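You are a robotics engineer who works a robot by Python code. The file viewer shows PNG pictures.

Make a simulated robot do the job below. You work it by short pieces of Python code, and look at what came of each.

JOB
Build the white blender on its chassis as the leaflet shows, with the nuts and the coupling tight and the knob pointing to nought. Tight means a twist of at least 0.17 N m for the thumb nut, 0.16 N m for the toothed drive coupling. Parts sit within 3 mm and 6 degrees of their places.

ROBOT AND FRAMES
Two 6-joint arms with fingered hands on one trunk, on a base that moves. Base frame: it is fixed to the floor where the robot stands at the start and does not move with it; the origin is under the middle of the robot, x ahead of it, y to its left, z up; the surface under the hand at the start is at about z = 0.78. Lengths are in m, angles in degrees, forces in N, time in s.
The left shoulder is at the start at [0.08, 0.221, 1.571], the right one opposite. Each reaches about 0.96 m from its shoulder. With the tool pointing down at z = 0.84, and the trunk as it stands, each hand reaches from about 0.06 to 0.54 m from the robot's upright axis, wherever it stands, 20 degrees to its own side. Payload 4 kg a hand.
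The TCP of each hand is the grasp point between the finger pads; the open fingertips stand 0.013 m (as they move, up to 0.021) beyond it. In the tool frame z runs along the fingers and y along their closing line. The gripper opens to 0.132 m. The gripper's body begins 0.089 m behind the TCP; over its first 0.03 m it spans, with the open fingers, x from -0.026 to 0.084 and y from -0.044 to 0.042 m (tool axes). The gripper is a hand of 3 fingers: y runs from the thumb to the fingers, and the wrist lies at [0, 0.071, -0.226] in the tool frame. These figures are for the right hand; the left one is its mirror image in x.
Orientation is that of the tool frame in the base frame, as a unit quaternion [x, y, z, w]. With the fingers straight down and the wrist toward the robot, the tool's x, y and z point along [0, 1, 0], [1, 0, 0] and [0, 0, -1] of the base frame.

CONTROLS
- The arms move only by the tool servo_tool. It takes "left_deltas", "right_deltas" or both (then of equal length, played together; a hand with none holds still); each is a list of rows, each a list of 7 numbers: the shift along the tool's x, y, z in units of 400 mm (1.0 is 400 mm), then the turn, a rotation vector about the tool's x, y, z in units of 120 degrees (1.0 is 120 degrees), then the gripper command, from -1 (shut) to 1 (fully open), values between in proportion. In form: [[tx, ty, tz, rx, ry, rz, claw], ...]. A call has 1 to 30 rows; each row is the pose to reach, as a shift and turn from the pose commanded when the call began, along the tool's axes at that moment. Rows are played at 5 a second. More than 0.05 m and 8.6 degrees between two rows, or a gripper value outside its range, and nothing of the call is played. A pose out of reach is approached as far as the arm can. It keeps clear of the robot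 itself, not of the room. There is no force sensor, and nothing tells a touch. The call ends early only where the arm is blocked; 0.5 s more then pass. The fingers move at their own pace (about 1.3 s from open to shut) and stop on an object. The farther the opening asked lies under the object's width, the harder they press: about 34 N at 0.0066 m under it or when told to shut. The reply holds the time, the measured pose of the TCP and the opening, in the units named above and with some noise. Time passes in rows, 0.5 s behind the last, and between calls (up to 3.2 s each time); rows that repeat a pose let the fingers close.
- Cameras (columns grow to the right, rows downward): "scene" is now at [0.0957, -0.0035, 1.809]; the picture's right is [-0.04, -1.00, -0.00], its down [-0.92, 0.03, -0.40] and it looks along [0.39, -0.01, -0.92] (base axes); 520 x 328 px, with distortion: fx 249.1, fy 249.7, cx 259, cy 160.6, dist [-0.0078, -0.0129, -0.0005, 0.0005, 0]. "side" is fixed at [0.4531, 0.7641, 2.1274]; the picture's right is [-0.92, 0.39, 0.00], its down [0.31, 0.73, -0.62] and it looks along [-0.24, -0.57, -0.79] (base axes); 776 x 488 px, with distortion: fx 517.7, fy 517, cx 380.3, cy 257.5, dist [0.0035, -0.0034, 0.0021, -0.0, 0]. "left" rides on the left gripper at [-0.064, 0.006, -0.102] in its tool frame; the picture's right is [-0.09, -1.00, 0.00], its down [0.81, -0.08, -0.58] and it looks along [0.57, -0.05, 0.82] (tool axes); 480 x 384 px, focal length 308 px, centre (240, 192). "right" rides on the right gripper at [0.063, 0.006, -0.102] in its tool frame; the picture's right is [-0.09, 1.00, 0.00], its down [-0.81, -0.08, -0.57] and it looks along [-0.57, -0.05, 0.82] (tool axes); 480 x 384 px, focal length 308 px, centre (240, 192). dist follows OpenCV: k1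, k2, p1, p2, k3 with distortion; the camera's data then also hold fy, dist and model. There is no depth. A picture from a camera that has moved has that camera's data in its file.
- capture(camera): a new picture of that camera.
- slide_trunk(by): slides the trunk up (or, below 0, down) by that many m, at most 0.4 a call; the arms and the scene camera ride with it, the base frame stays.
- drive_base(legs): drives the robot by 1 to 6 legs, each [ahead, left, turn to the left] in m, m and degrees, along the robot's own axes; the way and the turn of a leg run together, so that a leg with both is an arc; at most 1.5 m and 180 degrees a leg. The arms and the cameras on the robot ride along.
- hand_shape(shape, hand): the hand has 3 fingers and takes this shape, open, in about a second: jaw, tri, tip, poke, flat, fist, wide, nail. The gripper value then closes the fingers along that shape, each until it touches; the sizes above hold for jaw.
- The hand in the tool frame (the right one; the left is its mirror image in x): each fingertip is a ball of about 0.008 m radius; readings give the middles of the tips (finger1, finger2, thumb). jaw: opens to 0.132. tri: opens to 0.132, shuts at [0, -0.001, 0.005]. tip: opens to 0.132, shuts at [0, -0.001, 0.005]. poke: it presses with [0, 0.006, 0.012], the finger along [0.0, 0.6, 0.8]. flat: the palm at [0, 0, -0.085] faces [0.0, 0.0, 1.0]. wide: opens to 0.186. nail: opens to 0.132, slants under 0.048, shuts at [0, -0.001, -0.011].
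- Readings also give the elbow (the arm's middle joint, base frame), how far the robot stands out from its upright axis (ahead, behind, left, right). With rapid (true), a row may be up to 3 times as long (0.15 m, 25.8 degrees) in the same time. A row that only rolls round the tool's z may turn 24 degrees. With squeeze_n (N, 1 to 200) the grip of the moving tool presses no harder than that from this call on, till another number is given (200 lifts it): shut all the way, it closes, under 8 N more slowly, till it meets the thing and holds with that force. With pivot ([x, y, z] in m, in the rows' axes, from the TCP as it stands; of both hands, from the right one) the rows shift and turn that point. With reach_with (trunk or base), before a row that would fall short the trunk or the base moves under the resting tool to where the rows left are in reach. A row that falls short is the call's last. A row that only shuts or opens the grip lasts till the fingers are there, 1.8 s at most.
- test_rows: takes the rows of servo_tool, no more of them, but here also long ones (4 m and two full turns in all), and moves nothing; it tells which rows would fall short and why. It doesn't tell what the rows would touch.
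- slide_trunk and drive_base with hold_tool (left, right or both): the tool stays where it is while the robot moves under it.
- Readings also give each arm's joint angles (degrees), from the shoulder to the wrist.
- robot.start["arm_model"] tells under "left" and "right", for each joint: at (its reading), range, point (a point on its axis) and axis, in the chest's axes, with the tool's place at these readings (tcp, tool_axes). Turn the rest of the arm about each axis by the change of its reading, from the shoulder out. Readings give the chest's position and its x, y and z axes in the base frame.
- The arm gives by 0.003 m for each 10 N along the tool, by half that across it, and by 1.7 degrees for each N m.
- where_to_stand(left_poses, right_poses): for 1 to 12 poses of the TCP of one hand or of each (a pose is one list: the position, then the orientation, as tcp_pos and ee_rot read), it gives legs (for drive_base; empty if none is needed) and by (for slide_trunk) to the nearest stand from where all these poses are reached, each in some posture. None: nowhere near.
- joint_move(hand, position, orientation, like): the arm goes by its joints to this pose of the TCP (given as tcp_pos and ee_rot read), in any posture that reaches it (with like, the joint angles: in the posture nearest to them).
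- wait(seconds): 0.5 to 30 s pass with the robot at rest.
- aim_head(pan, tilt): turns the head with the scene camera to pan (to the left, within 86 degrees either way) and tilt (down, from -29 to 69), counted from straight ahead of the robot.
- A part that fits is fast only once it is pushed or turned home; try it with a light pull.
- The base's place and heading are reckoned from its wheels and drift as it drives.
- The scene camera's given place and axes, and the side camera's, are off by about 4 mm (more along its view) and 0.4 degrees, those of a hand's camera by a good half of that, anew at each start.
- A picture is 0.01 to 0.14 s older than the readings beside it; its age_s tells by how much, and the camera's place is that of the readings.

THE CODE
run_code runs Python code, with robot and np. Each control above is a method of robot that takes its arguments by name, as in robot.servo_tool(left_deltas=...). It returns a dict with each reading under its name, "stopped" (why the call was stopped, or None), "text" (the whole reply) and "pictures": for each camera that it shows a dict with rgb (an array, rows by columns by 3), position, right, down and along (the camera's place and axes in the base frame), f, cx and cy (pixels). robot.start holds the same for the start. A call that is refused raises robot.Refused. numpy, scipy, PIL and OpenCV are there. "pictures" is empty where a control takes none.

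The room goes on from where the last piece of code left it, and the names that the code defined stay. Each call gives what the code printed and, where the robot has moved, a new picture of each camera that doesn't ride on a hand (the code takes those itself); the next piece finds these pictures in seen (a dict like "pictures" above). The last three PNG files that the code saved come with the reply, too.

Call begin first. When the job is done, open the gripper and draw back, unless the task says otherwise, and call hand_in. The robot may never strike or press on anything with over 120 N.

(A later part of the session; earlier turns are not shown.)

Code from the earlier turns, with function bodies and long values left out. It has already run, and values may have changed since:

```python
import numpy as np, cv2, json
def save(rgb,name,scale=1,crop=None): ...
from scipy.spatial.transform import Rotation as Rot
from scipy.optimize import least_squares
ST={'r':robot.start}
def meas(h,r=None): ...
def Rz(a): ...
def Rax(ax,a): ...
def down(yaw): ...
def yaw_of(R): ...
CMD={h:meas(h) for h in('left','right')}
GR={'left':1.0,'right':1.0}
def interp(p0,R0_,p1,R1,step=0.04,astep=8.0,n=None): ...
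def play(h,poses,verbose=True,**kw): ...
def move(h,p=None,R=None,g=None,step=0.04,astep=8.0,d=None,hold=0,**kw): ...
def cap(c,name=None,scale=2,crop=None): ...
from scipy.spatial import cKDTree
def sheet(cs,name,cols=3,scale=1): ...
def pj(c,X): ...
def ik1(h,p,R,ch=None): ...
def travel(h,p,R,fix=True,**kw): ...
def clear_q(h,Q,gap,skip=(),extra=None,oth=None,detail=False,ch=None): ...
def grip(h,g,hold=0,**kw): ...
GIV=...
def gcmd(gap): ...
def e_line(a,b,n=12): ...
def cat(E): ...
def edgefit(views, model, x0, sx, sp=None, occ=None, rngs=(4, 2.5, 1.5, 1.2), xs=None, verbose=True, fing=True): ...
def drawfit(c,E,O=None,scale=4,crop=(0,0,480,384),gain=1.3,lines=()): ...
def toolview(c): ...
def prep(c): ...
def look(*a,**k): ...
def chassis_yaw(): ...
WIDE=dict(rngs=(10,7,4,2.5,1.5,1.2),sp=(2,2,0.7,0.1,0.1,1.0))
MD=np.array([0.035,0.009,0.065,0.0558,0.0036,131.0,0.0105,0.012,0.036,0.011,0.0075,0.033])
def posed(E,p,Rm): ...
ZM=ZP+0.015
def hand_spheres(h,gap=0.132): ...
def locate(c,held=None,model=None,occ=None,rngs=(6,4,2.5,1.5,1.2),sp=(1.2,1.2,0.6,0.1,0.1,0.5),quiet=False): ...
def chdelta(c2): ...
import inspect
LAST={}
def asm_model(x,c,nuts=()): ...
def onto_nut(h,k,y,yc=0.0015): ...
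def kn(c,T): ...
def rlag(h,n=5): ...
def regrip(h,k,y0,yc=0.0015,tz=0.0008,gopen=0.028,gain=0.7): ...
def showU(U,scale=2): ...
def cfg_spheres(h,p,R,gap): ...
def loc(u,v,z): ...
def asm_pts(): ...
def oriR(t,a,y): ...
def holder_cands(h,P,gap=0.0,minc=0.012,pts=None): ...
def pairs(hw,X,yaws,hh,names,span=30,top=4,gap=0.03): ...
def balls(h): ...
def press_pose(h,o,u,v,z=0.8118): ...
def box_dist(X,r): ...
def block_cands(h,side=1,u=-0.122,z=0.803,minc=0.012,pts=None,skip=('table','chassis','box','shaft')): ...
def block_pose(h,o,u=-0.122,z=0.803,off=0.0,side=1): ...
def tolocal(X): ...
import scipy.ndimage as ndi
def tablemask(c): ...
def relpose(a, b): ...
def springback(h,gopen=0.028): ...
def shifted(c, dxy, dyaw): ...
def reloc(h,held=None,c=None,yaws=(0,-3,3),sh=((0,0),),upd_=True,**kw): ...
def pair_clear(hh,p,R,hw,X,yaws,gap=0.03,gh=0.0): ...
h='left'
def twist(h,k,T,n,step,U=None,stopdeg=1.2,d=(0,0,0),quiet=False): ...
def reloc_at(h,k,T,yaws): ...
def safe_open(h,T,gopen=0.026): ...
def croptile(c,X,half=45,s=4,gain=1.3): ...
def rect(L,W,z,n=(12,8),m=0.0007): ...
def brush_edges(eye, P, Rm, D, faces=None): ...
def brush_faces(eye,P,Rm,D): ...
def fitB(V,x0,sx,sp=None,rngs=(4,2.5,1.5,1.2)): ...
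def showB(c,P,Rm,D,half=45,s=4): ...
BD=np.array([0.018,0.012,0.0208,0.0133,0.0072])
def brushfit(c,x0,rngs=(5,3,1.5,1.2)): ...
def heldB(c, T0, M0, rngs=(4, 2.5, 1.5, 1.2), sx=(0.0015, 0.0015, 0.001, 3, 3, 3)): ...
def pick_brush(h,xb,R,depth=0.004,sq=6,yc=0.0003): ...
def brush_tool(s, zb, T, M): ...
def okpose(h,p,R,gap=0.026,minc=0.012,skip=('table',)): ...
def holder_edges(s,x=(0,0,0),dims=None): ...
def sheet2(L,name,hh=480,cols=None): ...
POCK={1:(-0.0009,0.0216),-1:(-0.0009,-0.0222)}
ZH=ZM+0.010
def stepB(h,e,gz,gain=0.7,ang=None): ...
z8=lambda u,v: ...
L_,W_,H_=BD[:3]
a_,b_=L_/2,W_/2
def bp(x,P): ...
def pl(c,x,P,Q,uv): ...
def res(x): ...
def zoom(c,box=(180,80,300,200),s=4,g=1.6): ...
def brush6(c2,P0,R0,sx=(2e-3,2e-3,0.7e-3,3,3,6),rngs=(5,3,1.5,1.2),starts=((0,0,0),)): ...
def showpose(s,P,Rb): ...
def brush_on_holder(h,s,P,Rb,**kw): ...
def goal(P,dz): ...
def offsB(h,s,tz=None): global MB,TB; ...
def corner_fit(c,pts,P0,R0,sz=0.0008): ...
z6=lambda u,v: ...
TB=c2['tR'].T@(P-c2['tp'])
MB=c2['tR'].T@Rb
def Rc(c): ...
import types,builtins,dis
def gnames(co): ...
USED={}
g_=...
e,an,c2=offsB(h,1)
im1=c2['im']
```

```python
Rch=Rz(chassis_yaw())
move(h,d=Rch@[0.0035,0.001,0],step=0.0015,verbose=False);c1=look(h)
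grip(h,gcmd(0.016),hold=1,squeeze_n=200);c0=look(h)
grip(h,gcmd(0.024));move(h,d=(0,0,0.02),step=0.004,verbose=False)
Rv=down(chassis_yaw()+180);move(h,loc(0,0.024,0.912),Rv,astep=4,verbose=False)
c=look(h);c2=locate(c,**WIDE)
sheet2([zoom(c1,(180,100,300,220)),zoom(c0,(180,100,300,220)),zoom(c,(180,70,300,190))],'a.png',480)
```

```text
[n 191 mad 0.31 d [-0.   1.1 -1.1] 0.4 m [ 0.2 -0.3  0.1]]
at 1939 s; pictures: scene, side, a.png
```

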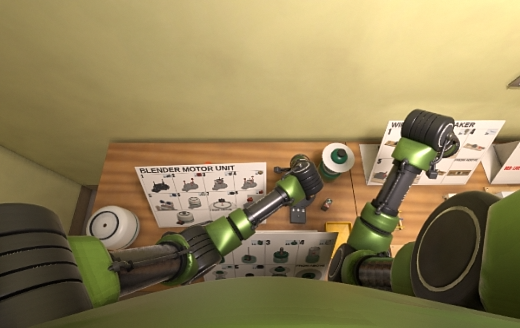

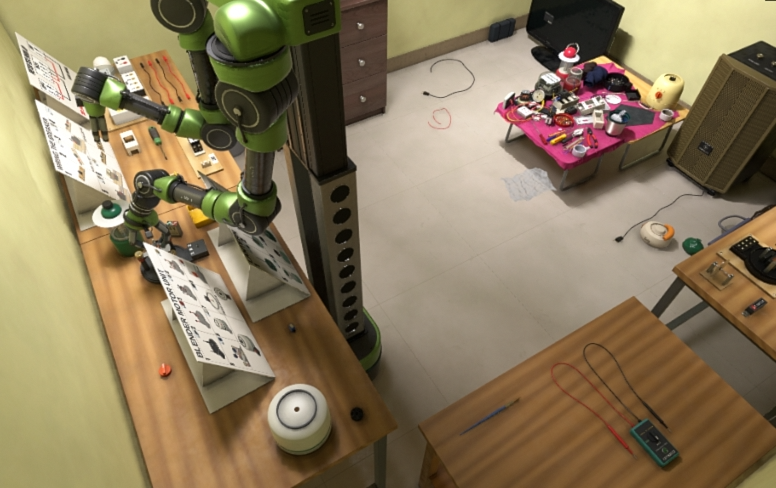

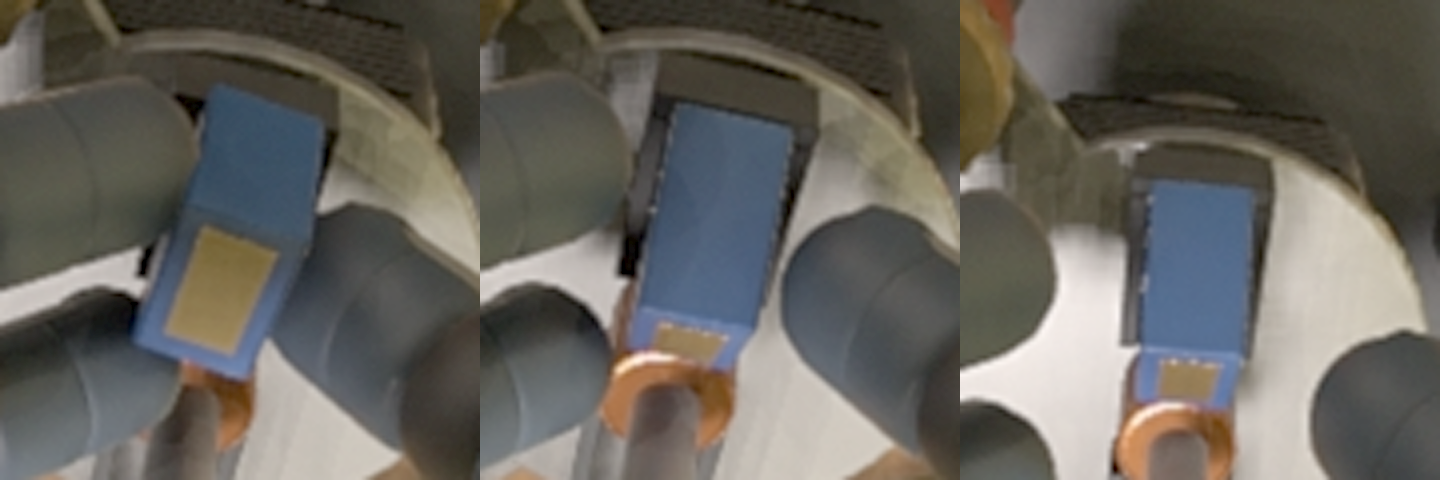

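```python
z4=lambda u,v:np.array([180+(u-960)/4,70+v/4])
pts=[((-a_,-b_,-H_),z4(1153,182)),((-a_,b_,-H_),z4(1252,187)),((-a_,-b_,0),z4(1143,347)),((-a_,b_,0),z4(1243,352)),((-0.00665,-0.0036,0),z4(1163,360)),((-0.00665,0.0036,0),z4(1221,363)),((0.00665,-0.0036,0),z4(1160,397)),((0.00665,0.0036,0),z4(1214,400)),((a_,b_,0),z4(1232,408))]
cor=np.array([(i*a_,j*b_,z) for z in(0,-H_) for i in(1,-1) for j in(1,-1)])
for zz in(0.017,0.021,0.025):
    P,Rb=corner_fit(c2,pts,loc(-0.0009,0.013,ZM+zz),Rch@Rax((1,0,0),45)@Rz(-90),sz=0.0003);showpose(1,P,Rb);print(np.round((tolocal(P+cor@Rb.T)-[0,0,ZM])*1000,1)[[0,2,4,6],1:].tolist())
VV=[c2]
for dy in(40,80):
    R_=Rz(dy)@Rv;p_=loc(0,0.012,0.928)
    if okpose(h,p_,R_,0.024,0.008,('table','chassis')):
        move(h,d=(0,0,0.928-CMD[h][0][2]),verbose=False);move(h,p_,R_,verbose=False);VV.append(locate(look(h),**WIDE))
sheet2([croptile(v,loc(0,0.018,ZM+0.012),45,5,1.6) for v in VV],'a.png',480)
```

```text
cost 48.0
top [  0.6 -11.3  17.7] bottom [0.3 2.  1.7] ang [39.5 -0.1  2.2]
[[3.6, 12.1], [17.5, 23.5], [16.8, -4.0], [30.7, 7.5]]
cost 22.6
top [ 0.4 -9.3 21.4] bottom [0.1 3.9 5.4] ang [39.4  0.1  2.1]
[[5.5, 15.8], [19.4, 27.2], [18.7, -0.3], [32.6, 11.1]]
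cost 10.0
top [ 0.1 -7.4 25.1] bottom [-0.2  5.8  9. ] ang [39.3  0.3  1.9]
[[7.4, 19.5], [21.4, 30.9], [20.6, 3.4], [34.5, 14.8]]
[n 193 mad 0.28 d [0.6 2.3 0.3] 0.4 m [ 0.2 -0.4 -0.2]][n 239 mad 0.23 d [-0.3  1.6 -0. ] 0.3 m [-0.8  0.3  0.5]]
at 1944 s; pictures: scene, side, a.png
```

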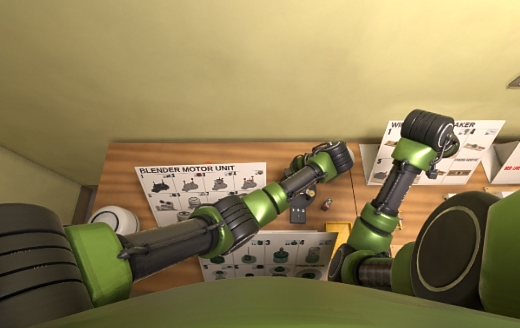

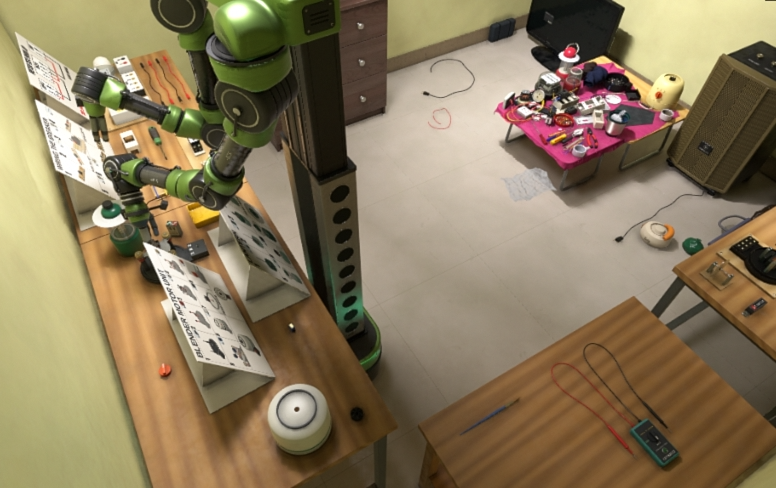

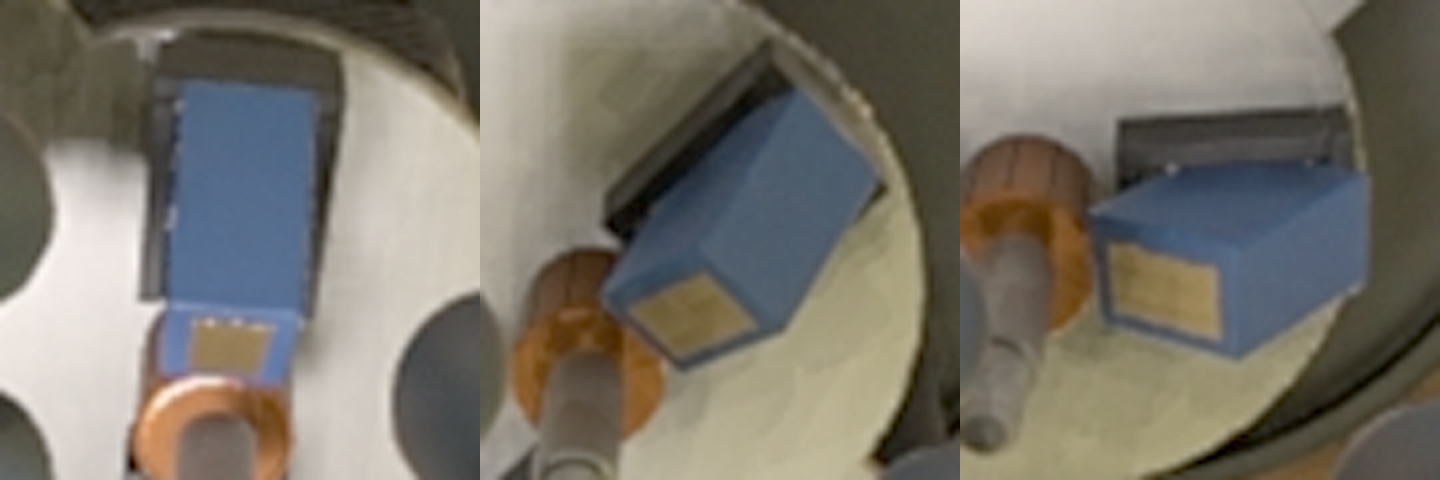

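```python
x0=np.r_[P,0,0,0];Rb0=Rch@Rax((1,0,0),39.3)@Rz(-90)
def multi6(VV,P0,R0,sx=(2e-3,2e-3,2e-3,3,3,3),rngs=(4,2.5,1.5,1.2)):
    g=lambda x:Rot.from_rotvec(np.radians(x[3:])).as_matrix()@R0
    def ed(x,c):
        L,W,H,Lg,Wg=BD;a,b=L/2,W/2
        E=rect(L,W,0)+rect(Lg,Wg,0,(10,6))+[e_line((-a,j*b,-0.001),(-a,j*b,-H+0.001),12) for j in(1,-1)]+[e_line((-a,-b+0.001,-H),(-a,b-0.001,-H),8)]
        return posed(E,x[:3],g(x))
    x,cs,O,sd=edgefit(VV,ed,np.r_[P0,0,0,0],sx,rngs=rngs,verbose=False);return x[:3],g(x)
P,Rb=multi6(VV,P,Rb0);showpose(1,P,Rb);print(np.round((tolocal(P+cor@Rb.T)-[0,0,ZM])*1000,1)[[0,2,4,6],1:].tolist())
PLEAN,RLEAN=P,Rb
TW=28.0
def pinchM(fam):
    # brush axes in the tool frame and the pinch point; fam=+1: thumb + finger at +x, carbon toward +x; fam=-1: mirror
    s,c_=np.sin(np.radians(TW)),np.cos(np.radians(TW));t=np.array([fam*c_,-s,0]);z=np.array([0,0,-1.]);return np.stack([t,np.cross(z,t),z],1),np.array([fam*0.006,0,0.0043])
def pinch_tool(Pb,Rb,fam,rel,depth=0.006):
    # rel: the hand stands turned by this angle about the brush's width axis
    M,G=pinchM(fam);R=Rb@Rax((0,1,0),rel)@M.T;return Pb-Rb[:,2]*depth-R@G,R
def near_parts(h,p,R,gap):
    H=hand_spheres(h,gap);X=H[:,:3]@R.T+p;return (cKDTree(asm_pts()).query(X)[0]-H[:,3]).min()
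PUP=loc(*POCK[1],ZH+BD[2]);RUP=Rch@Rz(-90)
for h_ in('left','right'):
  for fam in(1,-1):
    for rel in(-39,-30,-20,-10,0):
        o=[]
        for Pb,Rb_ in((PLEAN,RLEAN),(PUP,RUP),(PUP-[0,0,0.005],RUP)):
            p,R=pinch_tool(Pb,Rb_,fam,rel);q,m=ik1(h_,p,R);o.append((int(m),int(1000*clear_q(h_,q[None],0.02,('table','chassis','shaft'))[0]),round(1000*near_parts(h_,p,R,0.018),1)))
        print(h_,fam,rel,'tilt0 %.0f'%np.degrees(np.arccos(-pinch_tool(PLEAN,RLEAN,fam,rel)[1][2,2])),[tuple(float(v) for v in t_) for t_ in o])
```

```text
top [-0.1 -7.1 25.3] bottom [-0.5  6.1  9.2] ang [39.5  0.9  0.3]
[[7.6, 19.5], [21.5, 30.9], [20.8, 3.4], [34.7, 14.9]]
left 1 -39 tilt0 1 [(19.0, 40.0, 4.6), (27.0, -41.0, -2.7), (29.0, -41.0, -3.1)]
left 1 -30 tilt0 10 [(21.0, 52.0, 4.5), (-2.0, -29.0, -0.2), (-1.0, -31.0, -1.6)]
left 1 -20 tilt0 20 [(22.0, 64.0, 4.1), (6.0, -10.0, 3.0), (6.0, -12.0, 0.1)]
left 1 -10 tilt0 29 [(24.0, 44.0, 3.7), (15.0, 15.0, 5.4), (15.0, 13.0, 1.9)]
left 1 0 tilt0 39 [(6.0, 27.0, 3.4), (19.0, 35.0, 5.4), (19.0, 37.0, 3.4)]
left -1 -39 tilt0 1 [(19.0, 42.0, 4.0), (20.0, -29.0, -2.7), (21.0, -30.0, -2.7)]
left -1 -30 tilt0 10 [(19.0, 36.0, 4.4), (20.0, -27.0, -0.2), (21.0, -25.0, -0.2)]
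left -1 -20 tilt0 20 [(14.0, 19.0, 4.8), (20.0, -15.0, 3.0), (21.0, -16.0, 1.4)]
left -1 -10 tilt0 29 [(-99.0, 22.0, 5.1), (19.0, 10.0, 6.4), (20.0, 8.0, 3.4)]
left -1 0 tilt0 39 [(-99.0, 39.0, 5.4), (18.0, 41.0, 7.8), (19.0, 38.0, 3.7)]
right 1 -39 tilt0 1 [(47.0, 46.0, 4.6), (23.0, -41.0, -2.7), (24.0, -41.0, -3.1)]
right 1 -30 tilt0 10 [(44.0, 51.0, 4.5), (28.0, -29.0, -0.2), (28.0, -32.0, -1.6)]
right 1 -20 tilt0 20 [(40.0, 48.0, 4.1), (34.0, -10.0, 3.0), (35.0, -12.0, 0.1)]
right 1 -10 tilt0 29 [(28.0, 41.0, 3.7), (41.0, 14.0, 5.4), (42.0, 13.0, 1.9)]
right 1 0 tilt0 39 [(14.0, 26.0, 3.4), (46.0, 43.0, 5.4), (47.0, 42.0, 3.4)]
right -1 -39 tilt0 1 [(-9.0, 23.0, 4.0), (-15.0, -27.0, -2.7), (-14.0, -28.0, -2.7)]
right -1 -30 tilt0 10 [(-7.0, 43.0, 4.4), (-16.0, -27.0, -0.2), (-15.0, -25.0, -0.2)]
right -1 -20 tilt0 20 [(-5.0, 52.0, 4.8), (-15.0, -15.0, 3.0), (-14.0, -16.0, 1.4)]
right -1 -10 tilt0 29 [(-3.0, 44.0, 5.1), (-12.0, 0.0, 6.4), (-12.0, -1.0, 3.4)]
right -1 0 tilt0 39 [(-2.0, 21.0, 5.4), (-10.0, 20.0, 7.8), (-9.0, 19.0, 3.7)]
at 1944 s; pictures: none, as the robot has not moved
```

```python
TW=31.0;REL=-6
grip(h,gcmd(0.022),squeeze_n=200)
p,R=pinch_tool(PLEAN,RLEAN,1,REL);print(np.round(ik1(h,p,R)[0]),yaw_of(R))
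for dz in(0.045,0.03,0.015,0.0):
    pp=p+[0,0,dz];q,m=ik1(h,pp,R);print(dz,int(m),clear_q(h,q[None],0.022,('table','chassis','shaft'),detail=True),round(1000*near_parts(h,pp,R,0.022),1))
travel(h,p+[0,0,0.05],R,fix=False,iters=3000,minc=0.012)
c=look(h);c2=locate(c,**WIDE);print(chdelta(c2))
E=brush_edges(c2['position'],PLEAN,RLEAN,BD,(-1,0))
sheet([drawfit(c2,E+asm_model(c2['moff'],c2),None,2)],'a.png',cols=1)
```

```text
[ -62.   29.    0.   43.  -36.  -65. -150.] 158.3746361465353
0.045 15 (0.054, 'fixed', (0, 25)) 15.1
0.03 17 (0.051, 'fixed', (0, 25)) 10.8
0.015 19 (0.044, 'fixed', (0, 27)) 10.8
0.0 22 (0.037, 'fixed', (0, 27)) 3.9
plan left: 16 rows, clear (0.008, 'shaft', (1, 9)) goal q [ -62.   25.    0.   58.  -34.  -75. -157.] max tilt 33
[n 257 mad 0.18 d [-1.   1.6 -0. ] 0.4 m [-1.3 -0.2  0.1]](array([ 0.0009, -0.0015]), np.float64(-0.3555654304630325))
at 1950 s; pictures: scene, side, a.png
```

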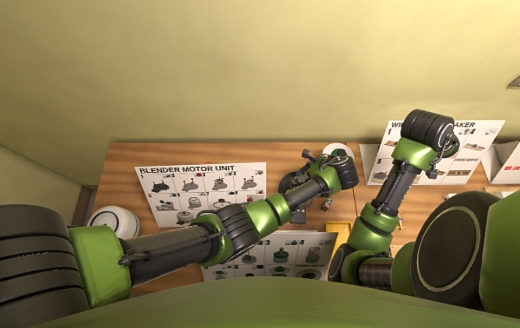

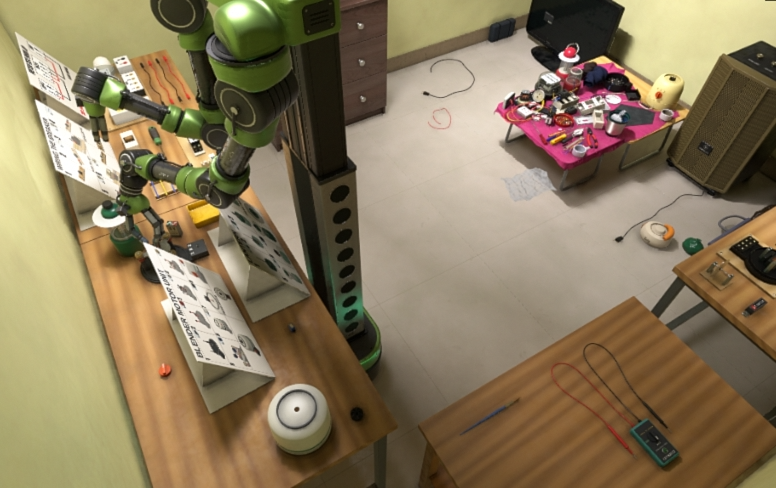

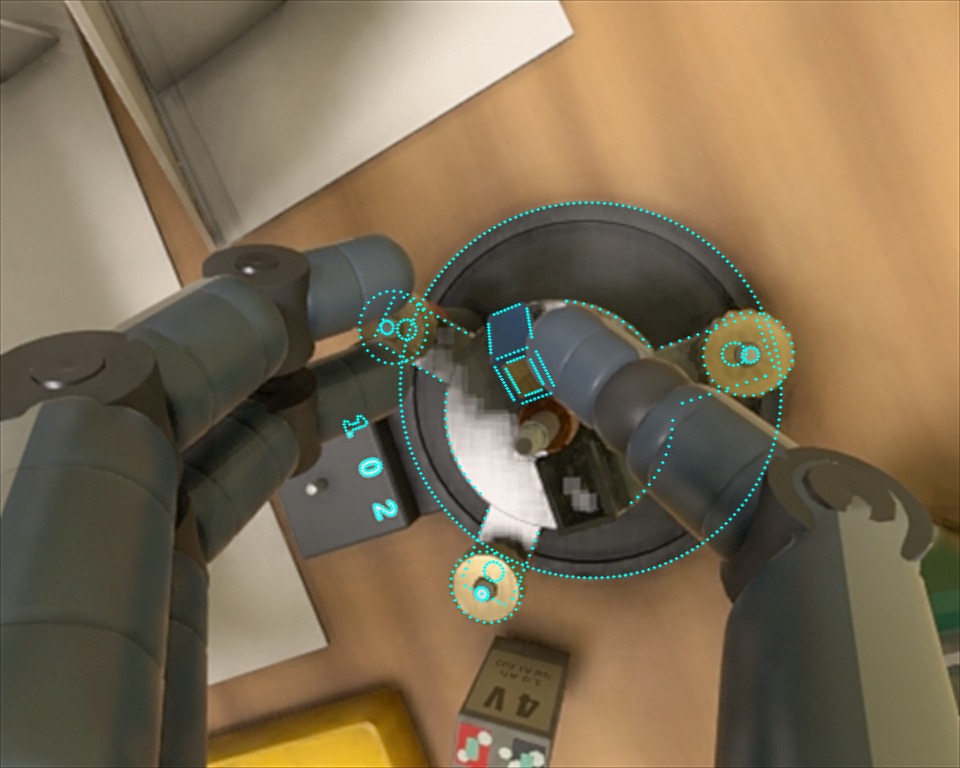

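```python
def servo_to(h,p,dzs,held=None,tol=0.0005,gain=0.75):
    for dz in dzs:
        c=look(h);c2=locate(c,held,quiet=True,**WIDE);e=c2['tp']-(p+[0,0,dz]);print('  err',np.round(e*1000,1),c2['O'][2].sum())
        if np.linalg.norm(e)>tol: move(h,d=-e*[gain,gain,0.95],step=0.005,verbose=False)
    c=look(h);c2=locate(c,held,quiet=True,**WIDE);print('  end',np.round((c2['tp']-p-[0,0,dzs[-1]])*1000,1));return c,c2
c,c2=servo_to(h,p,(0.022,0.008,0,0))
P,Rb=multi6([c2],PLEAN,RLEAN,sx=(1e-3,1e-3,0.3e-3,1,1,1),rngs=(3,1.5,1.2));showpose(1,P,Rb)
print('pinch pt in tool',np.round(c2['tR'].T@(P-Rb[:,2]*0.006-c2['tp'])*1000,1),'tips',np.round((tolocal(c2['tp']+c['tips']@c2['tR'].T)-[0,0,ZM])*1000,1).tolist())
sheet2([drawfit(c2,brush_edges(c2['position'],P,Rb,BD,(-1,0)),None,4,(170,100,320,250))],'a.png',600)
```

```text
err [-1.9  1.8 28. ] 254
  err [-0.6 -0.  15.9] 225
  err [ 0.4 -0.2  8.5] 211
  err [0.2 0.2 1.4] 206
  end [ 0.1  0.2 -0.4]
top [-0.7 -7.4 25.5] bottom [-0.8  5.4  9.1] ang [38.1  0.5 -0. ]
pinch pt in tool [6.4 0.4 3.7] tips [[-8.2, 39.9, 33.3], [-20.6, 23.3, 23.1], [19.5, 15.0, 17.5]]
at 1957 s; pictures: scene, side, a.png
```

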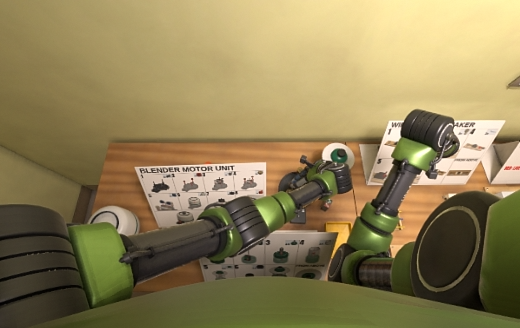

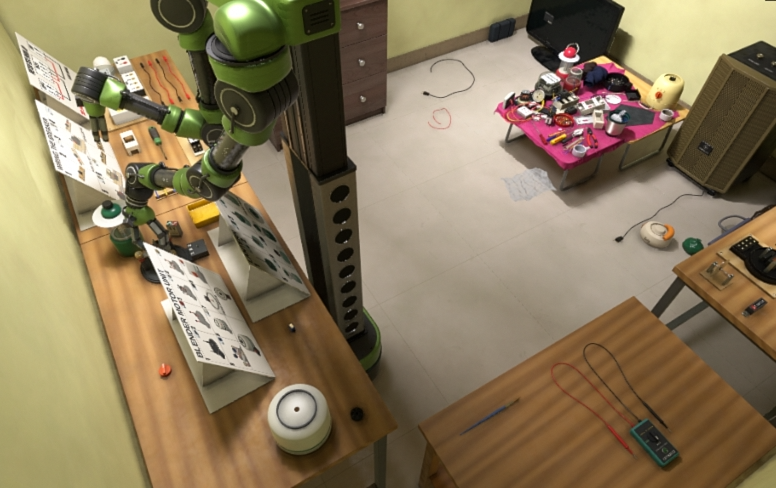

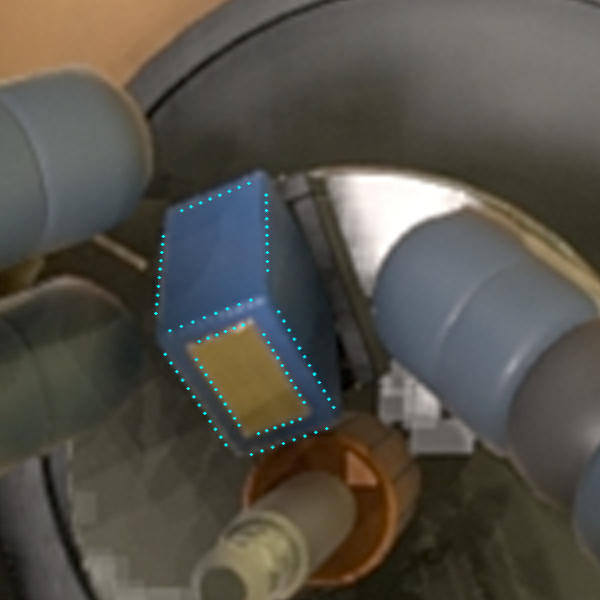

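```python
def heldB2(c,T0,M0,sx=(1.2e-3,1.2e-3,0.3e-3,3,3,3),rngs=(4,2.5,1.5,1.2)):
    tc=prep(toolview(c));tcx=dict(tc);F=brush_faces(tc['position'],T0,M0,BD);g=lambda x:Rot.from_rotvec(np.radians(x[3:])).as_matrix()@M0;best=None
    for d0 in[(0,0,0,0,0),(0,0,5,0,0),(0,0,-5,0,0),(0,0,0,5,0),(0,0,0,-5,0),(0,0,0,0,5),(0,0,0,0,-5),(1.5,0,0,0,0),(-1.5,0,0,0,0),(0,1.5,0,0,0),(0,-1.5,0,0,0)]:
        x,cs,O,sd=edgefit([tc],lambda x,c:brush_edges(c['position'],x[:3],g(x),BD,F),np.r_[T0+[d0[0]*1e-3,d0[1]*1e-3,0],d0[2:]],sx,rngs=rngs,verbose=False)
        E=brush_edges(tc['position'],x[:3],g(x),BD,F);q,nn,ok=O[0];r=((pj(tc,cat(E)[0])-q)*nn).sum(1);n=(ok&(np.abs(r)<0.5)).sum()
        if best is None or n>best[0]: best=(n,x)
        if n>=LAST.get('nB',200)*0.93: break
    n,x=best;return x[:3],g(x),n
def stateB(h,s):
    global TB,MB
    c=look(h);T,M,n=heldB2(c,TB,MB);c2=locate(c,(TB,0.011,0.021),quiet=True,**WIDE);Rb=c2['tR']@M;Pt=c2['tp']+c2['tR']@T
    ed=(tolocal(Pt+Rb@[a_,0,-H_])-[POCK[s][0],0,ZM])*[1,s,1];eo=(tolocal(Pt+Rb@[-a_,0,-H_])-[POCK[s][0],0,ZM])*[1,s,1];an=np.degrees(Rot.from_matrix(Rz(chassis_yaw()).T@Rb@Rz(-s*90).T).as_rotvec())
    print('inner edge',np.round(ed*1000,1),'outer',np.round(eo*1000,1),'ang',np.round(an,1),'T',np.round(T*1000,1),'n',n,c2['O'][2].sum(),'gap',ST['r'][h+'_finger_gap'],'dz %.1f'%((CMD[h][0][2]-c['tp'][2])*1000))
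    u,v=pj(c2,Pt-Rb[:,2]*0.01).astype(int);c2['im']=drawfit(c2,brush_edges(c2['position'],Pt,Rb,BD)+holder_edges(s,(POCK[s][0],POCK[s][1]-s*0.0221,0),np.r_[MD[6:9],0.0112,MD[10:12]]),None,5,(u-48,v-48,u+48,v+48),1.5)
    if n>35: TB,MB=T,M
    c2['B']=(Pt,Rb);return c2
def brush_at(s,v,z,th,u=0.0):
    Rb=Rz(chassis_yaw())@Rax((1,0,0),s*th)@Rz(-s*90);return loc(POCK[s][0]+u,s*v,ZM+z)-Rb@[a_,0,-H_],Rb
def carryB(h,c2,tgts,gain=1.0):
    # move the hand so that the brush goes from its measured pose through the target poses
    P0,R0_=c2['B'];p,R=CMD[h];o=p-c2['tp'];ps=[];lp,lR=p,R
    for P1,R1 in tgts:
        dR=R1@R0_.T;p1=P1+dR@(c2['tp']-P0)+o
        ps+=[(a,b,GR[h]) for a,b in interp(lp,lR,p1,dR@R,0.002,3.0)];lp,lR=p1,dR@R
    play(h,ps,verbose=False)
TB=c2['tR'].T@(P-c2['tp']);MB=c2['tR'].T@Rb
r=grip(h,gcmd(0.005),hold=3,squeeze_n=5);print(r[h+'_finger_gap'],r[h+'_fingertips'])
c2=stateB(h,1);im0=c2['im']
carryB(h,c2,[brush_at(1,0.0195,0.005,36),brush_at(1,0.0172,0.0068,28),brush_at(1,0.0158,0.008,21)])
c2=stateB(h,1);print(ST['r'][h+'_fingertips'])
sheet2([im0,c2['im']],'a.png',480)
```

```text
0.0066 [[-0.0121, 0.0079, 0.0037], [0.0119, 0.009, 0.0037], [-0.0005, -0.0074, 0.0024]]
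inner edge [-0.7 17.6  3.1] outer [-1.2 32.8 12.7] ang [32.3 -1.1  1.2] T [ 7.3  0.6 -2.4] n 39 199 gap 0.0053 dz -1.0
inner edge [ 1.5 14.5  8.2] outer [ 1.  31.6 13.8] ang [18.1 -0.3  1.6] T [ 6.8 -1.3 -2.4] n 35 190 gap 0.005 dz -1.5
[[-0.0114, 0.0085, 0.0047], [0.0125, 0.0096, 0.0051], [-0.0005, -0.0103, 0.0042]]
at 1962 s; pictures: scene, side, a.png
```

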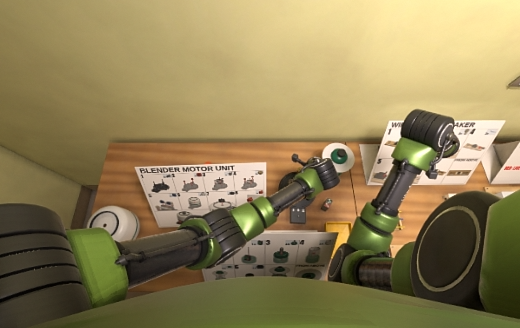

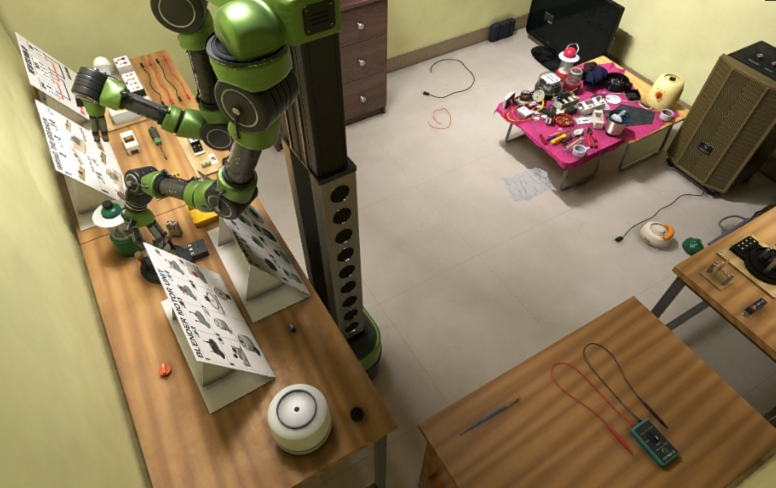

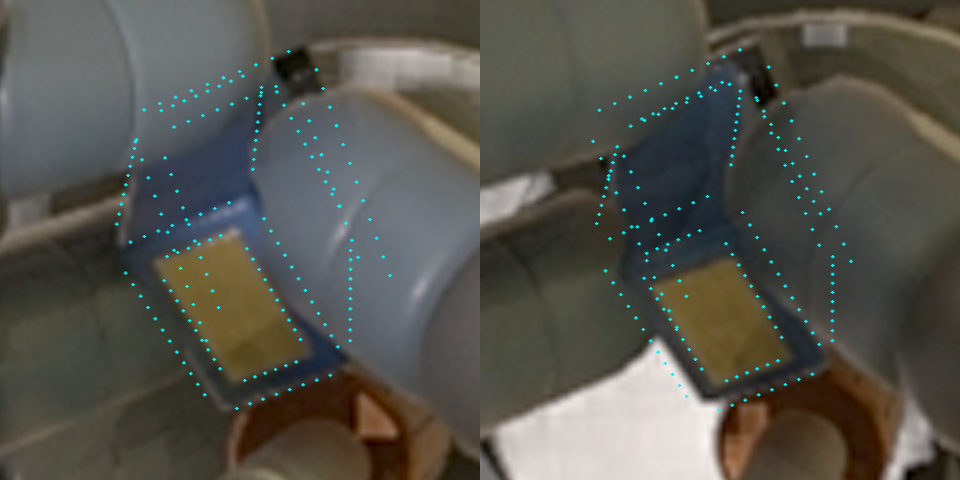

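```python
c=c2['raw'];save(zoom(c,(200,120,290,220),9,1.9),'a.png')
print('tips',np.round((tolocal(c2['tp']+c['tips']@c2['tR'].T)-[0,0,ZM])*1000,1).tolist())
```

```text
tips [[1.5, 38.4, 31.9], [-12.2, 20.2, 24.5], [11.6, 20.6, 24.8]]
at 1962 s; pictures: a.png
```

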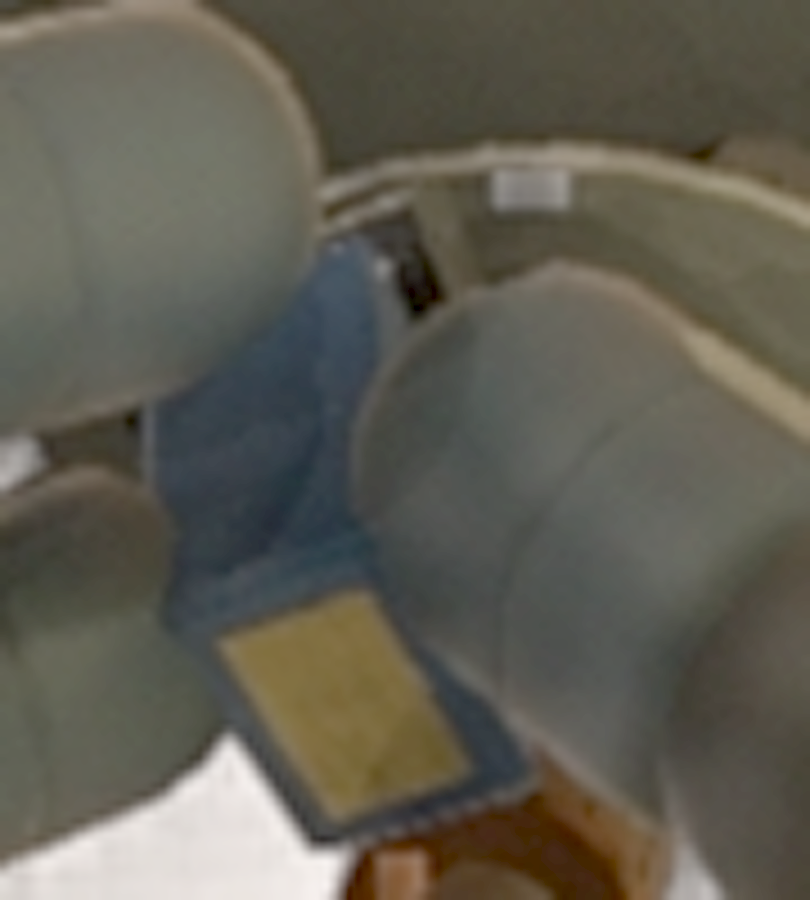

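```python
z9=lambda u,v:np.array([200+u/9,120+v/9]);gx,gy=BD[3]/2,BD[4]/2
pts=[((-gx,-gy,0),z9(218,643)),((-gx,gy,0),z9(368,588)),((gx,-gy,0),z9(336,820)),((gx,gy,0),z9(472,768)),((a_,-b_,0),z9(310,848)),((a_,b_,0),z9(540,785)),((-a_,-b_,0),z9(160,608)),((-a_,b_,-H_),z9(365,236))]
for sz in(0.001,0.02):
    P,Rb=corner_fit(c2,pts,*c2['B'],sz=sz);showpose(1,P,Rb);print(np.round((tolocal(P+cor@Rb.T)-[0,0,ZM])*1000,1)[[0,2,4,6],1:].tolist())
```

```text
cost 20.8
top [ 0.8 -7.  27.5] bottom [ 0.3  4.6 10.3] ang [33.8  2.5 -4.3]
[[6.8, 22.2], [21.7, 32.1], [18.4, 4.9], [33.3, 14.9]]
cost 11.4
top [-0.1 -7.5 24.8] bottom [-0.3  4.   7.5] ang [33.5  1.9 -3.9]
[[6.3, 19.6], [21.3, 29.5], [17.8, 2.3], [32.8, 12.2]]
at 1962 s; pictures: none, as the robot has not moved
```

```python
grip(h,gcmd(0.02),hold=1,squeeze_n=200)
c=look(h);c2=locate(c,quiet=True,**WIDE)
best=None
for th in(33,39):
    P_,R_=brush_at(1,0.0178+(th-33)*0.00045,0.003,th);Pq,Rq,n,im=brush6(c2,P_,R_,sx=(1.5e-3,1.5e-3,0.6e-3,3,2,2),rngs=(4,2.5,1.5,1.2))
    if best is None or n>best[0]: best=(n,Pq,Rq,im)
n,P,Rb,im=best;showpose(1,P,Rb);print(n)
p,R=pinch_tool(P,Rb,1,-6,depth=0.007)
move(h,CMD[h][0]+p-c2['tp'],R,step=0.002,astep=3,verbose=False)
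c,c2=servo_to(h,p,(0,))
P,Rb,n,im2=brush6(c2,P,Rb,sx=(1e-3,1e-3,0.3e-3,2,1,1),rngs=(3,1.5,1.2));showpose(1,P,Rb)
print('pinch pt in tool',np.round(c2['tR'].T@(P-Rb[:,2]*0.007-c2['tp'])*1000,1))
sheet2([im,im2],'a.png',450)
```

```text
top [-0.2 -8.5 25.1] bottom [0.2 4.8 9.1] ang [39.9  0.4 -3.8]
81
  err [0.6 0.7 0.8] 206
  end [-0.2 -0.6 -1. ]
top [-0.4 -7.9 25.2] bottom [-0.2  4.6  8.6] ang [36.9  0.4 -3.4]
pinch pt in tool [5.  0.7 4. ]
at 1967 s; pictures: scene, side, a.png
```

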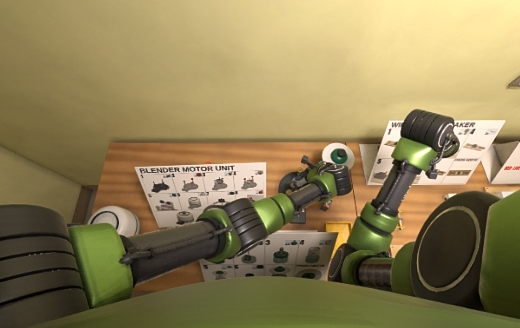

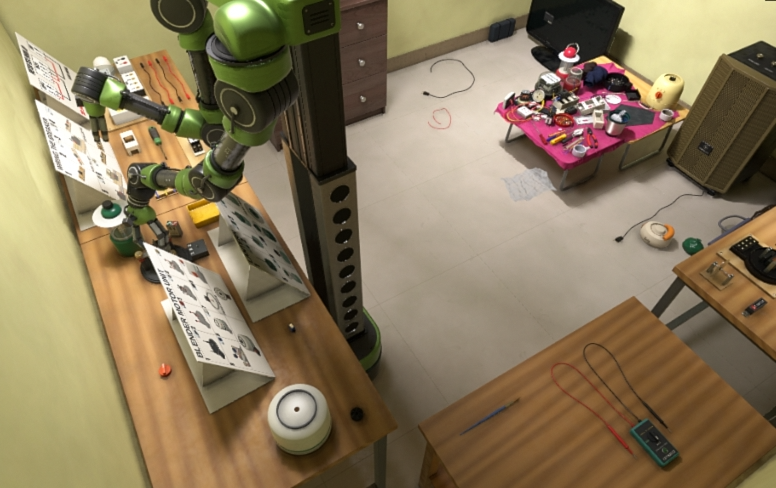

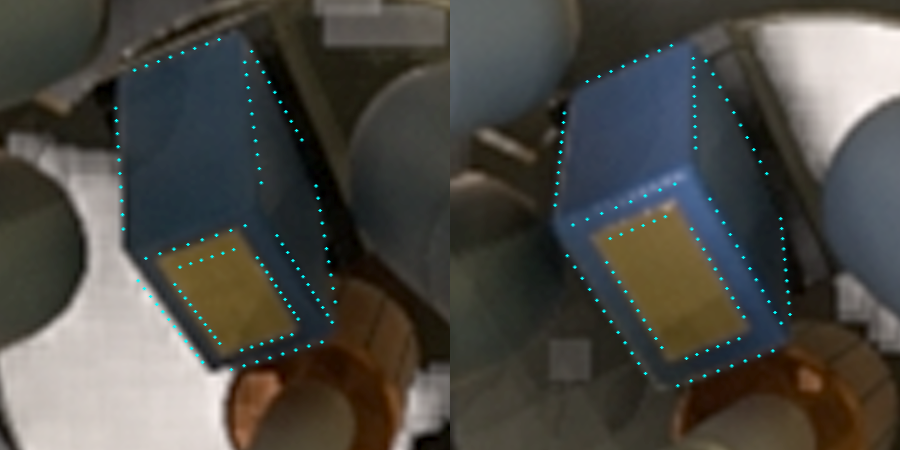

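```python
def patch(c,box=(195,115,295,225)):
    a=c['rgb'][box[1]:box[3],box[0]:box[2]].astype(float);r,g,b=a[...,0],a[...,1],a[...,2]
    m=((g-b)>0.25*g)&(r>g)&(r<g*1.38)&(g>35);m=ndi.binary_opening(m,iterations=2);lab,n=ndi.label(m);o=[]
    for i in range(1,n+1):
        yy,xx=np.nonzero(lab==i)
        if 200<len(xx)<900: w,V_=np.linalg.eigh(np.cov(xx,yy));o.append((round(xx.mean()+box[0],1),round(yy.mean()+box[1],1),len(xx),np.round(np.sqrt(12*w),1).tolist(),round(float(np.degrees(np.arctan(V_[0,1]/V_[1,1]))))))
    return [tuple(float(v) if isinstance(v,np.floating) else v for v in t) for t in o]
TB=c2['tR'].T@(P-c2['tp']);MB=c2['tR'].T@Rb;print(patch(c))
r=grip(h,-1,hold=3,squeeze_n=7);print(r[h+'_finger_gap'],r[h+'_fingertips'])
ca=look(h);print(patch(ca))
move(h,d=Rch@[0,0.001,0.003],step=0.001,verbose=False)
cb=look(h);print(patch(cb),ST['r'][h+'_finger_gap'],cb['tips'].tolist(),(cb['tp']-ca['tp'])*1000)
sheet2([zoom(ca,(195,115,295,225),5,1.8),zoom(cb,(195,115,295,225),5,1.8)],'a.png',550)
```

```text
[(230.5, 191.4, 474, [16.4, 28.5], 34)]
0.0 [[-0.0115, 0.001, 0.0027], [0.0121, 0.0099, 0.0057], [0.0004, -0.0062, 0.0028]]
[(279.0, 163.3, 384, [11.3, 41.6], 59), (224.3, 191.8, 461, [15.5, 29.5], 45)]
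[(280.1, 162.1, 448, [13.4, 38.5], 59), (228.3, 196.2, 434, [15.8, 28.0], 52)] 0.0 [[-0.0123, 0.0024, 0.0037], [0.012, 0.0087, 0.0064], [-0.0002, -0.0062, 0.0038]] [0.2622 0.8944 1.2055]
at 1971 s; pictures: scene, side, a.png
```

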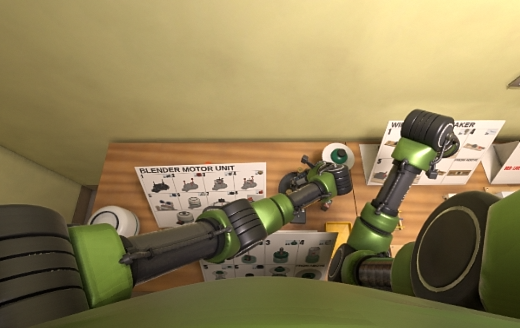

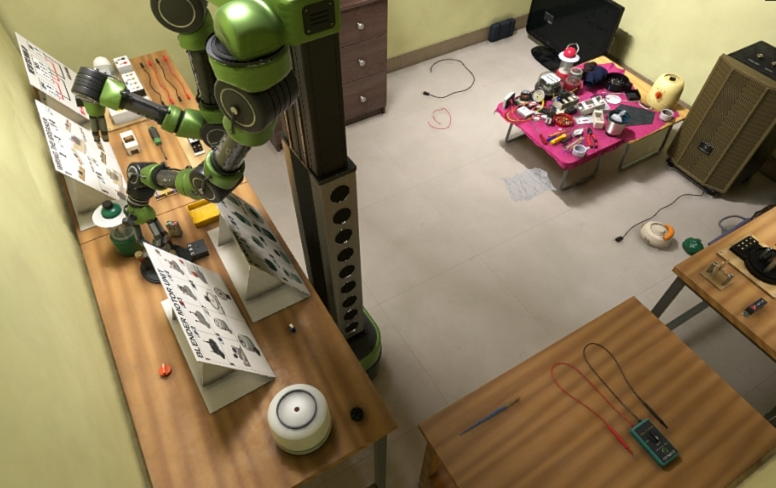

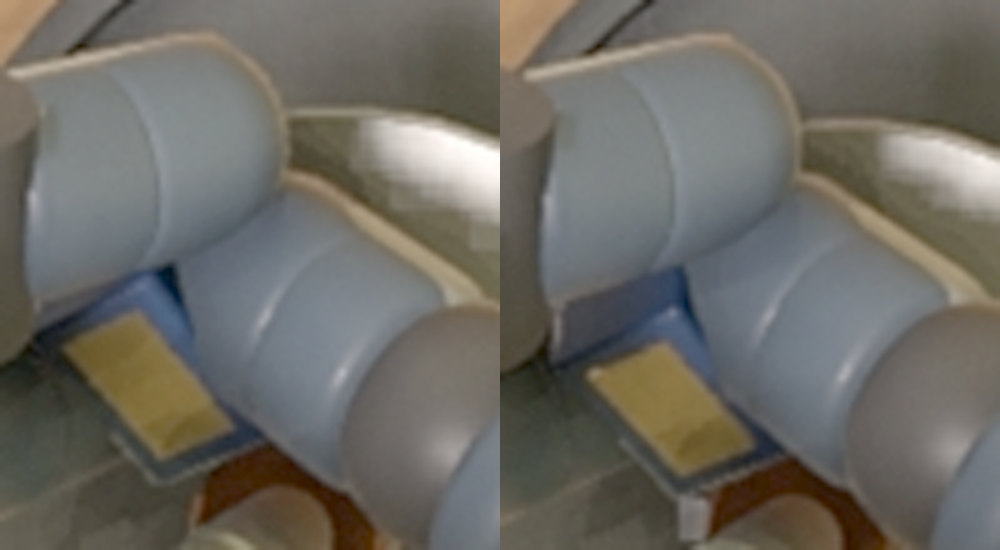

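```python
z5=lambda u,v:np.array([195+(u-500)/5,115+v/5]);c2=locate(cb,(TB,0.014,0.025),quiet=True,**WIDE)
pts=[((-gx,-gy,0),z5(586,374)),((-gx,gy,0),z5(665,342)),((gx,-gy,0),z5(680,476)),((gx,gy,0),z5(757,445)),((a_,-b_,0),z5(676,503)),((-a_,b_,0),z5(680,307)),((-a_,-b_,0),z5(548,366))]
for sz in(0.001,0.02):
    Pq,Rq=corner_fit(c2,pts,P+[0,0,0.001],Rb,sz=sz);showpose(1,Pq,Rq);print(np.round((tolocal(Pq+cor@Rq.T)-[0,0,ZM])*1000,1).tolist())
print('tips',np.round((tolocal(c2['tp']+cb['tips']@c2['tR'].T)-[0,0,ZM])*1000,1).tolist(),(CMD[h][0]-cb['tp'])*1000)
```

```text
cost 3.7
top [-3.  -8.1 26.3] bottom [-0.8  5.3 10.6] ang [40.4 -7.   1.1]
[[2.6, 6.5, 21.2], [-9.3, 6.8, 19.8], [1.5, 20.2, 32.8], [-10.4, 20.5, 31.4], [4.8, 19.9, 5.5], [-7.1, 20.2, 4.1], [3.7, 33.6, 17.1], [-8.2, 33.9, 15.7]]
cost 3.7
top [-2.9 -8.1 26.6] bottom [-0.7  5.4 10.9] ang [40.5 -7.   1. ]
[[2.7, 6.5, 21.5], [-9.2, 6.8, 20.1], [1.7, 20.2, 33.2], [-10.3, 20.4, 31.7], [4.9, 20.0, 5.8], [-7.0, 20.3, 4.4], [3.9, 33.6, 17.5], [-8.0, 33.9, 16.1]]
tips [[6.7, 31.2, 31.2], [-12.2, 19.0, 19.7], [7.0, 18.9, 22.9]] [ 1.1     0.5906 -0.2247]
at 1971 s; pictures: none, as the robot has not moved
```

```python
def patch_pose(h,s,P0,R0,w=0.5,box=(195,115,295,230)):
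    # brush pose from the gold patch's outline and the top face's edges
    c=look(h,w=w);c2=locate(c,(c['tR'].T@(P0-c['tp']),0.014,0.025),quiet=True,**WIDE)
    a=c['rgb'].astype(float);r,g,b=a[...,0],a[...,1],a[...,2];m=((g-b)>0.22*g)&(r>g*0.98)&(r<g*1.38)&(g>30);m=ndi.binary_opening(m,iterations=2);lab,n=ndi.label(m)
    uv=pj(c2,P0);cand=[(np.hypot(*(np.array(ndi.center_of_mass(lab==i))[::-1]-uv)),i) for i in range(1,n+1) if 200<(lab==i).sum()<900]
    if cand and min(cand)[0]<25:
        yy,xx=np.nonzero(lab==min(cand)[1]);mu=np.array([xx.mean(),yy.mean()])+0.5;C=np.cov(xx,yy)
        def f(x):
            Rm=Rot.from_rotvec(np.radians(x[3:])).as_matrix()@R0;Pp=P0+x[:3]*1e-3;q=pj(c2,np.array([Pp,Pp+Rm[:,0]*gx,Pp+Rm[:,1]*gy]));A=np.stack([q[1]-q[0],q[2]-q[0]],1);Cm=A@A.T/3
            return np.r_[(q[0]-mu)/0.3,(Cm-C)[[0,0,1],[0,1,1]]/2.0,x[:3]/2.0,x[3:]/8]
        x=least_squares(f,np.zeros(6)).x;P0=P0+x[:3]*1e-3;R0=Rot.from_rotvec(np.radians(x[3:])).as_matrix()@R0
    else: print('no patch')
    Pq,Rq,n,im=brush6(c2,P0,R0,sx=(1.5e-3,1.5e-3,1.5e-3,5,5,5),rngs=(2.5,1.5,1.2));c2['B']=(Pq,Rq);c2['im']=im
    ed=(tolocal(Pq+Rq@[a_,0,-H_])-[POCK[s][0],0,ZM])*[1,s,1];eo=(tolocal(Pq+Rq@[-a_,0,-H_])-[POCK[s][0],0,ZM])*[1,s,1];an=np.degrees(Rot.from_matrix(Rz(chassis_yaw()).T@Rq@Rz(-s*90).T).as_rotvec())
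    print('in',np.round(ed*1000,1),'out',np.round(eo*1000,1),'ang',np.round(an,1),'T',np.round(c2['tR'].T@(Pq-c2['tp'])*1000,1),'n',n,'tips y',np.round(c['tips'][:,1]*1000,1));return c2
r=grip(h,-1,hold=1,squeeze_n=3)
c2=patch_pose(h,1,Pq,Rq);im0=c2['im']
def swing(h,c2,deg,dv,dz,s=1,du=0):
    p,R=CMD[h];piv=p+R@[0.006,0.001,0.0045];dR=Rz(chassis_yaw())@Rax((1,0,0),-s*deg)@Rz(chassis_yaw()).T;d=Rz(chassis_yaw())@[du,s*dv,dz]
    pv2=c2['tp']+c2['tR']@[0.006,0.001,0.0045];P0,R0_=c2['B']
    move(h,piv+d+dR@(p-piv),dR@R,step=0.002,astep=3,verbose=False);return pv2+d+dR@(P0-pv2),dR@R0_
Pq,Rq=swing(h,c2,10,0.0015,0.003)
c2=patch_pose(h,1,Pq,Rq)
sheet2([im0,c2['im']],'a.png',450)
```

```text
in [ 0.1 19.3  5.6] out [-1.1 33.4 16.8] ang [38.6 -7.1  1.6] T [ 7.5  1.4 -3. ] n 33 tips y [ 2.4  8.7 -6.2]
in [-0.6 18.6  9.4] out [-0.3 34.3 18.2] ang [29.2 -4.4 -2.4] T [ 6.6  1.4 -3.9] n 38 tips y [ 2.4  8.7 -6.9]
at 1973 s; pictures: scene, side, a.png
```

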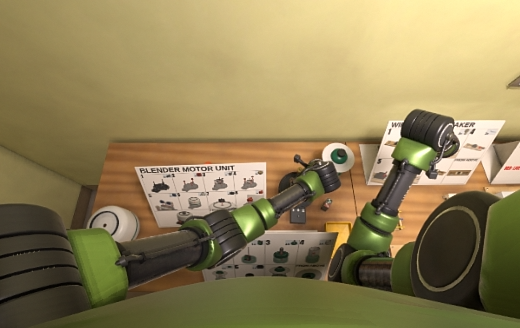

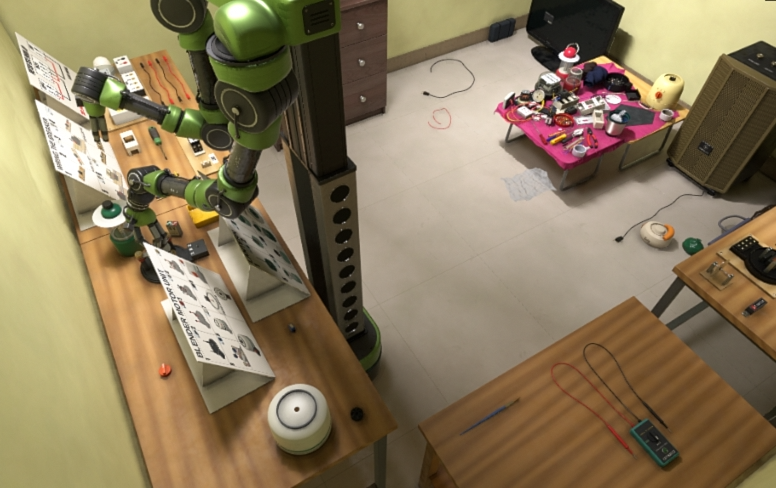

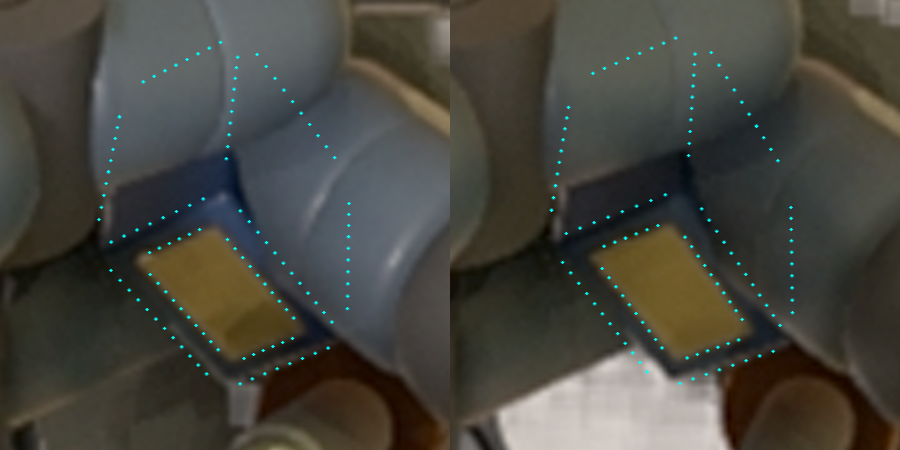

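```python
Pq,Rq=swing(h,c2,13,0.0002,-0.001);c2=patch_pose(h,1,Pq,Rq);im0=c2['im']
Pq,Rq=swing(h,c2,11,0.0008,0.0);c2=patch_pose(h,1,Pq,Rq)
sheet2([im0,c2['im'],zoom(c2['raw'],(185,105,305,235),4,1.8)],'a.png',450)
```

```text
in [ 0.5 16.7  8.3] out [ 0.5 33.5 14.7] ang [21.  -7.4 -1.4] T [ 7.2  1.4 -2.9] n 39 tips y [ 2.4  8.7 -6.9]
in [ 0.4 14.5  8.1] out [ 0.4 32.1 11.9] ang [12.2 -8.  -0.8] T [ 8.5  0.8 -1.9] n 42 tips y [ 2.4  8.7 -6.9]
at 1977 s; pictures: scene, side, a.png
```

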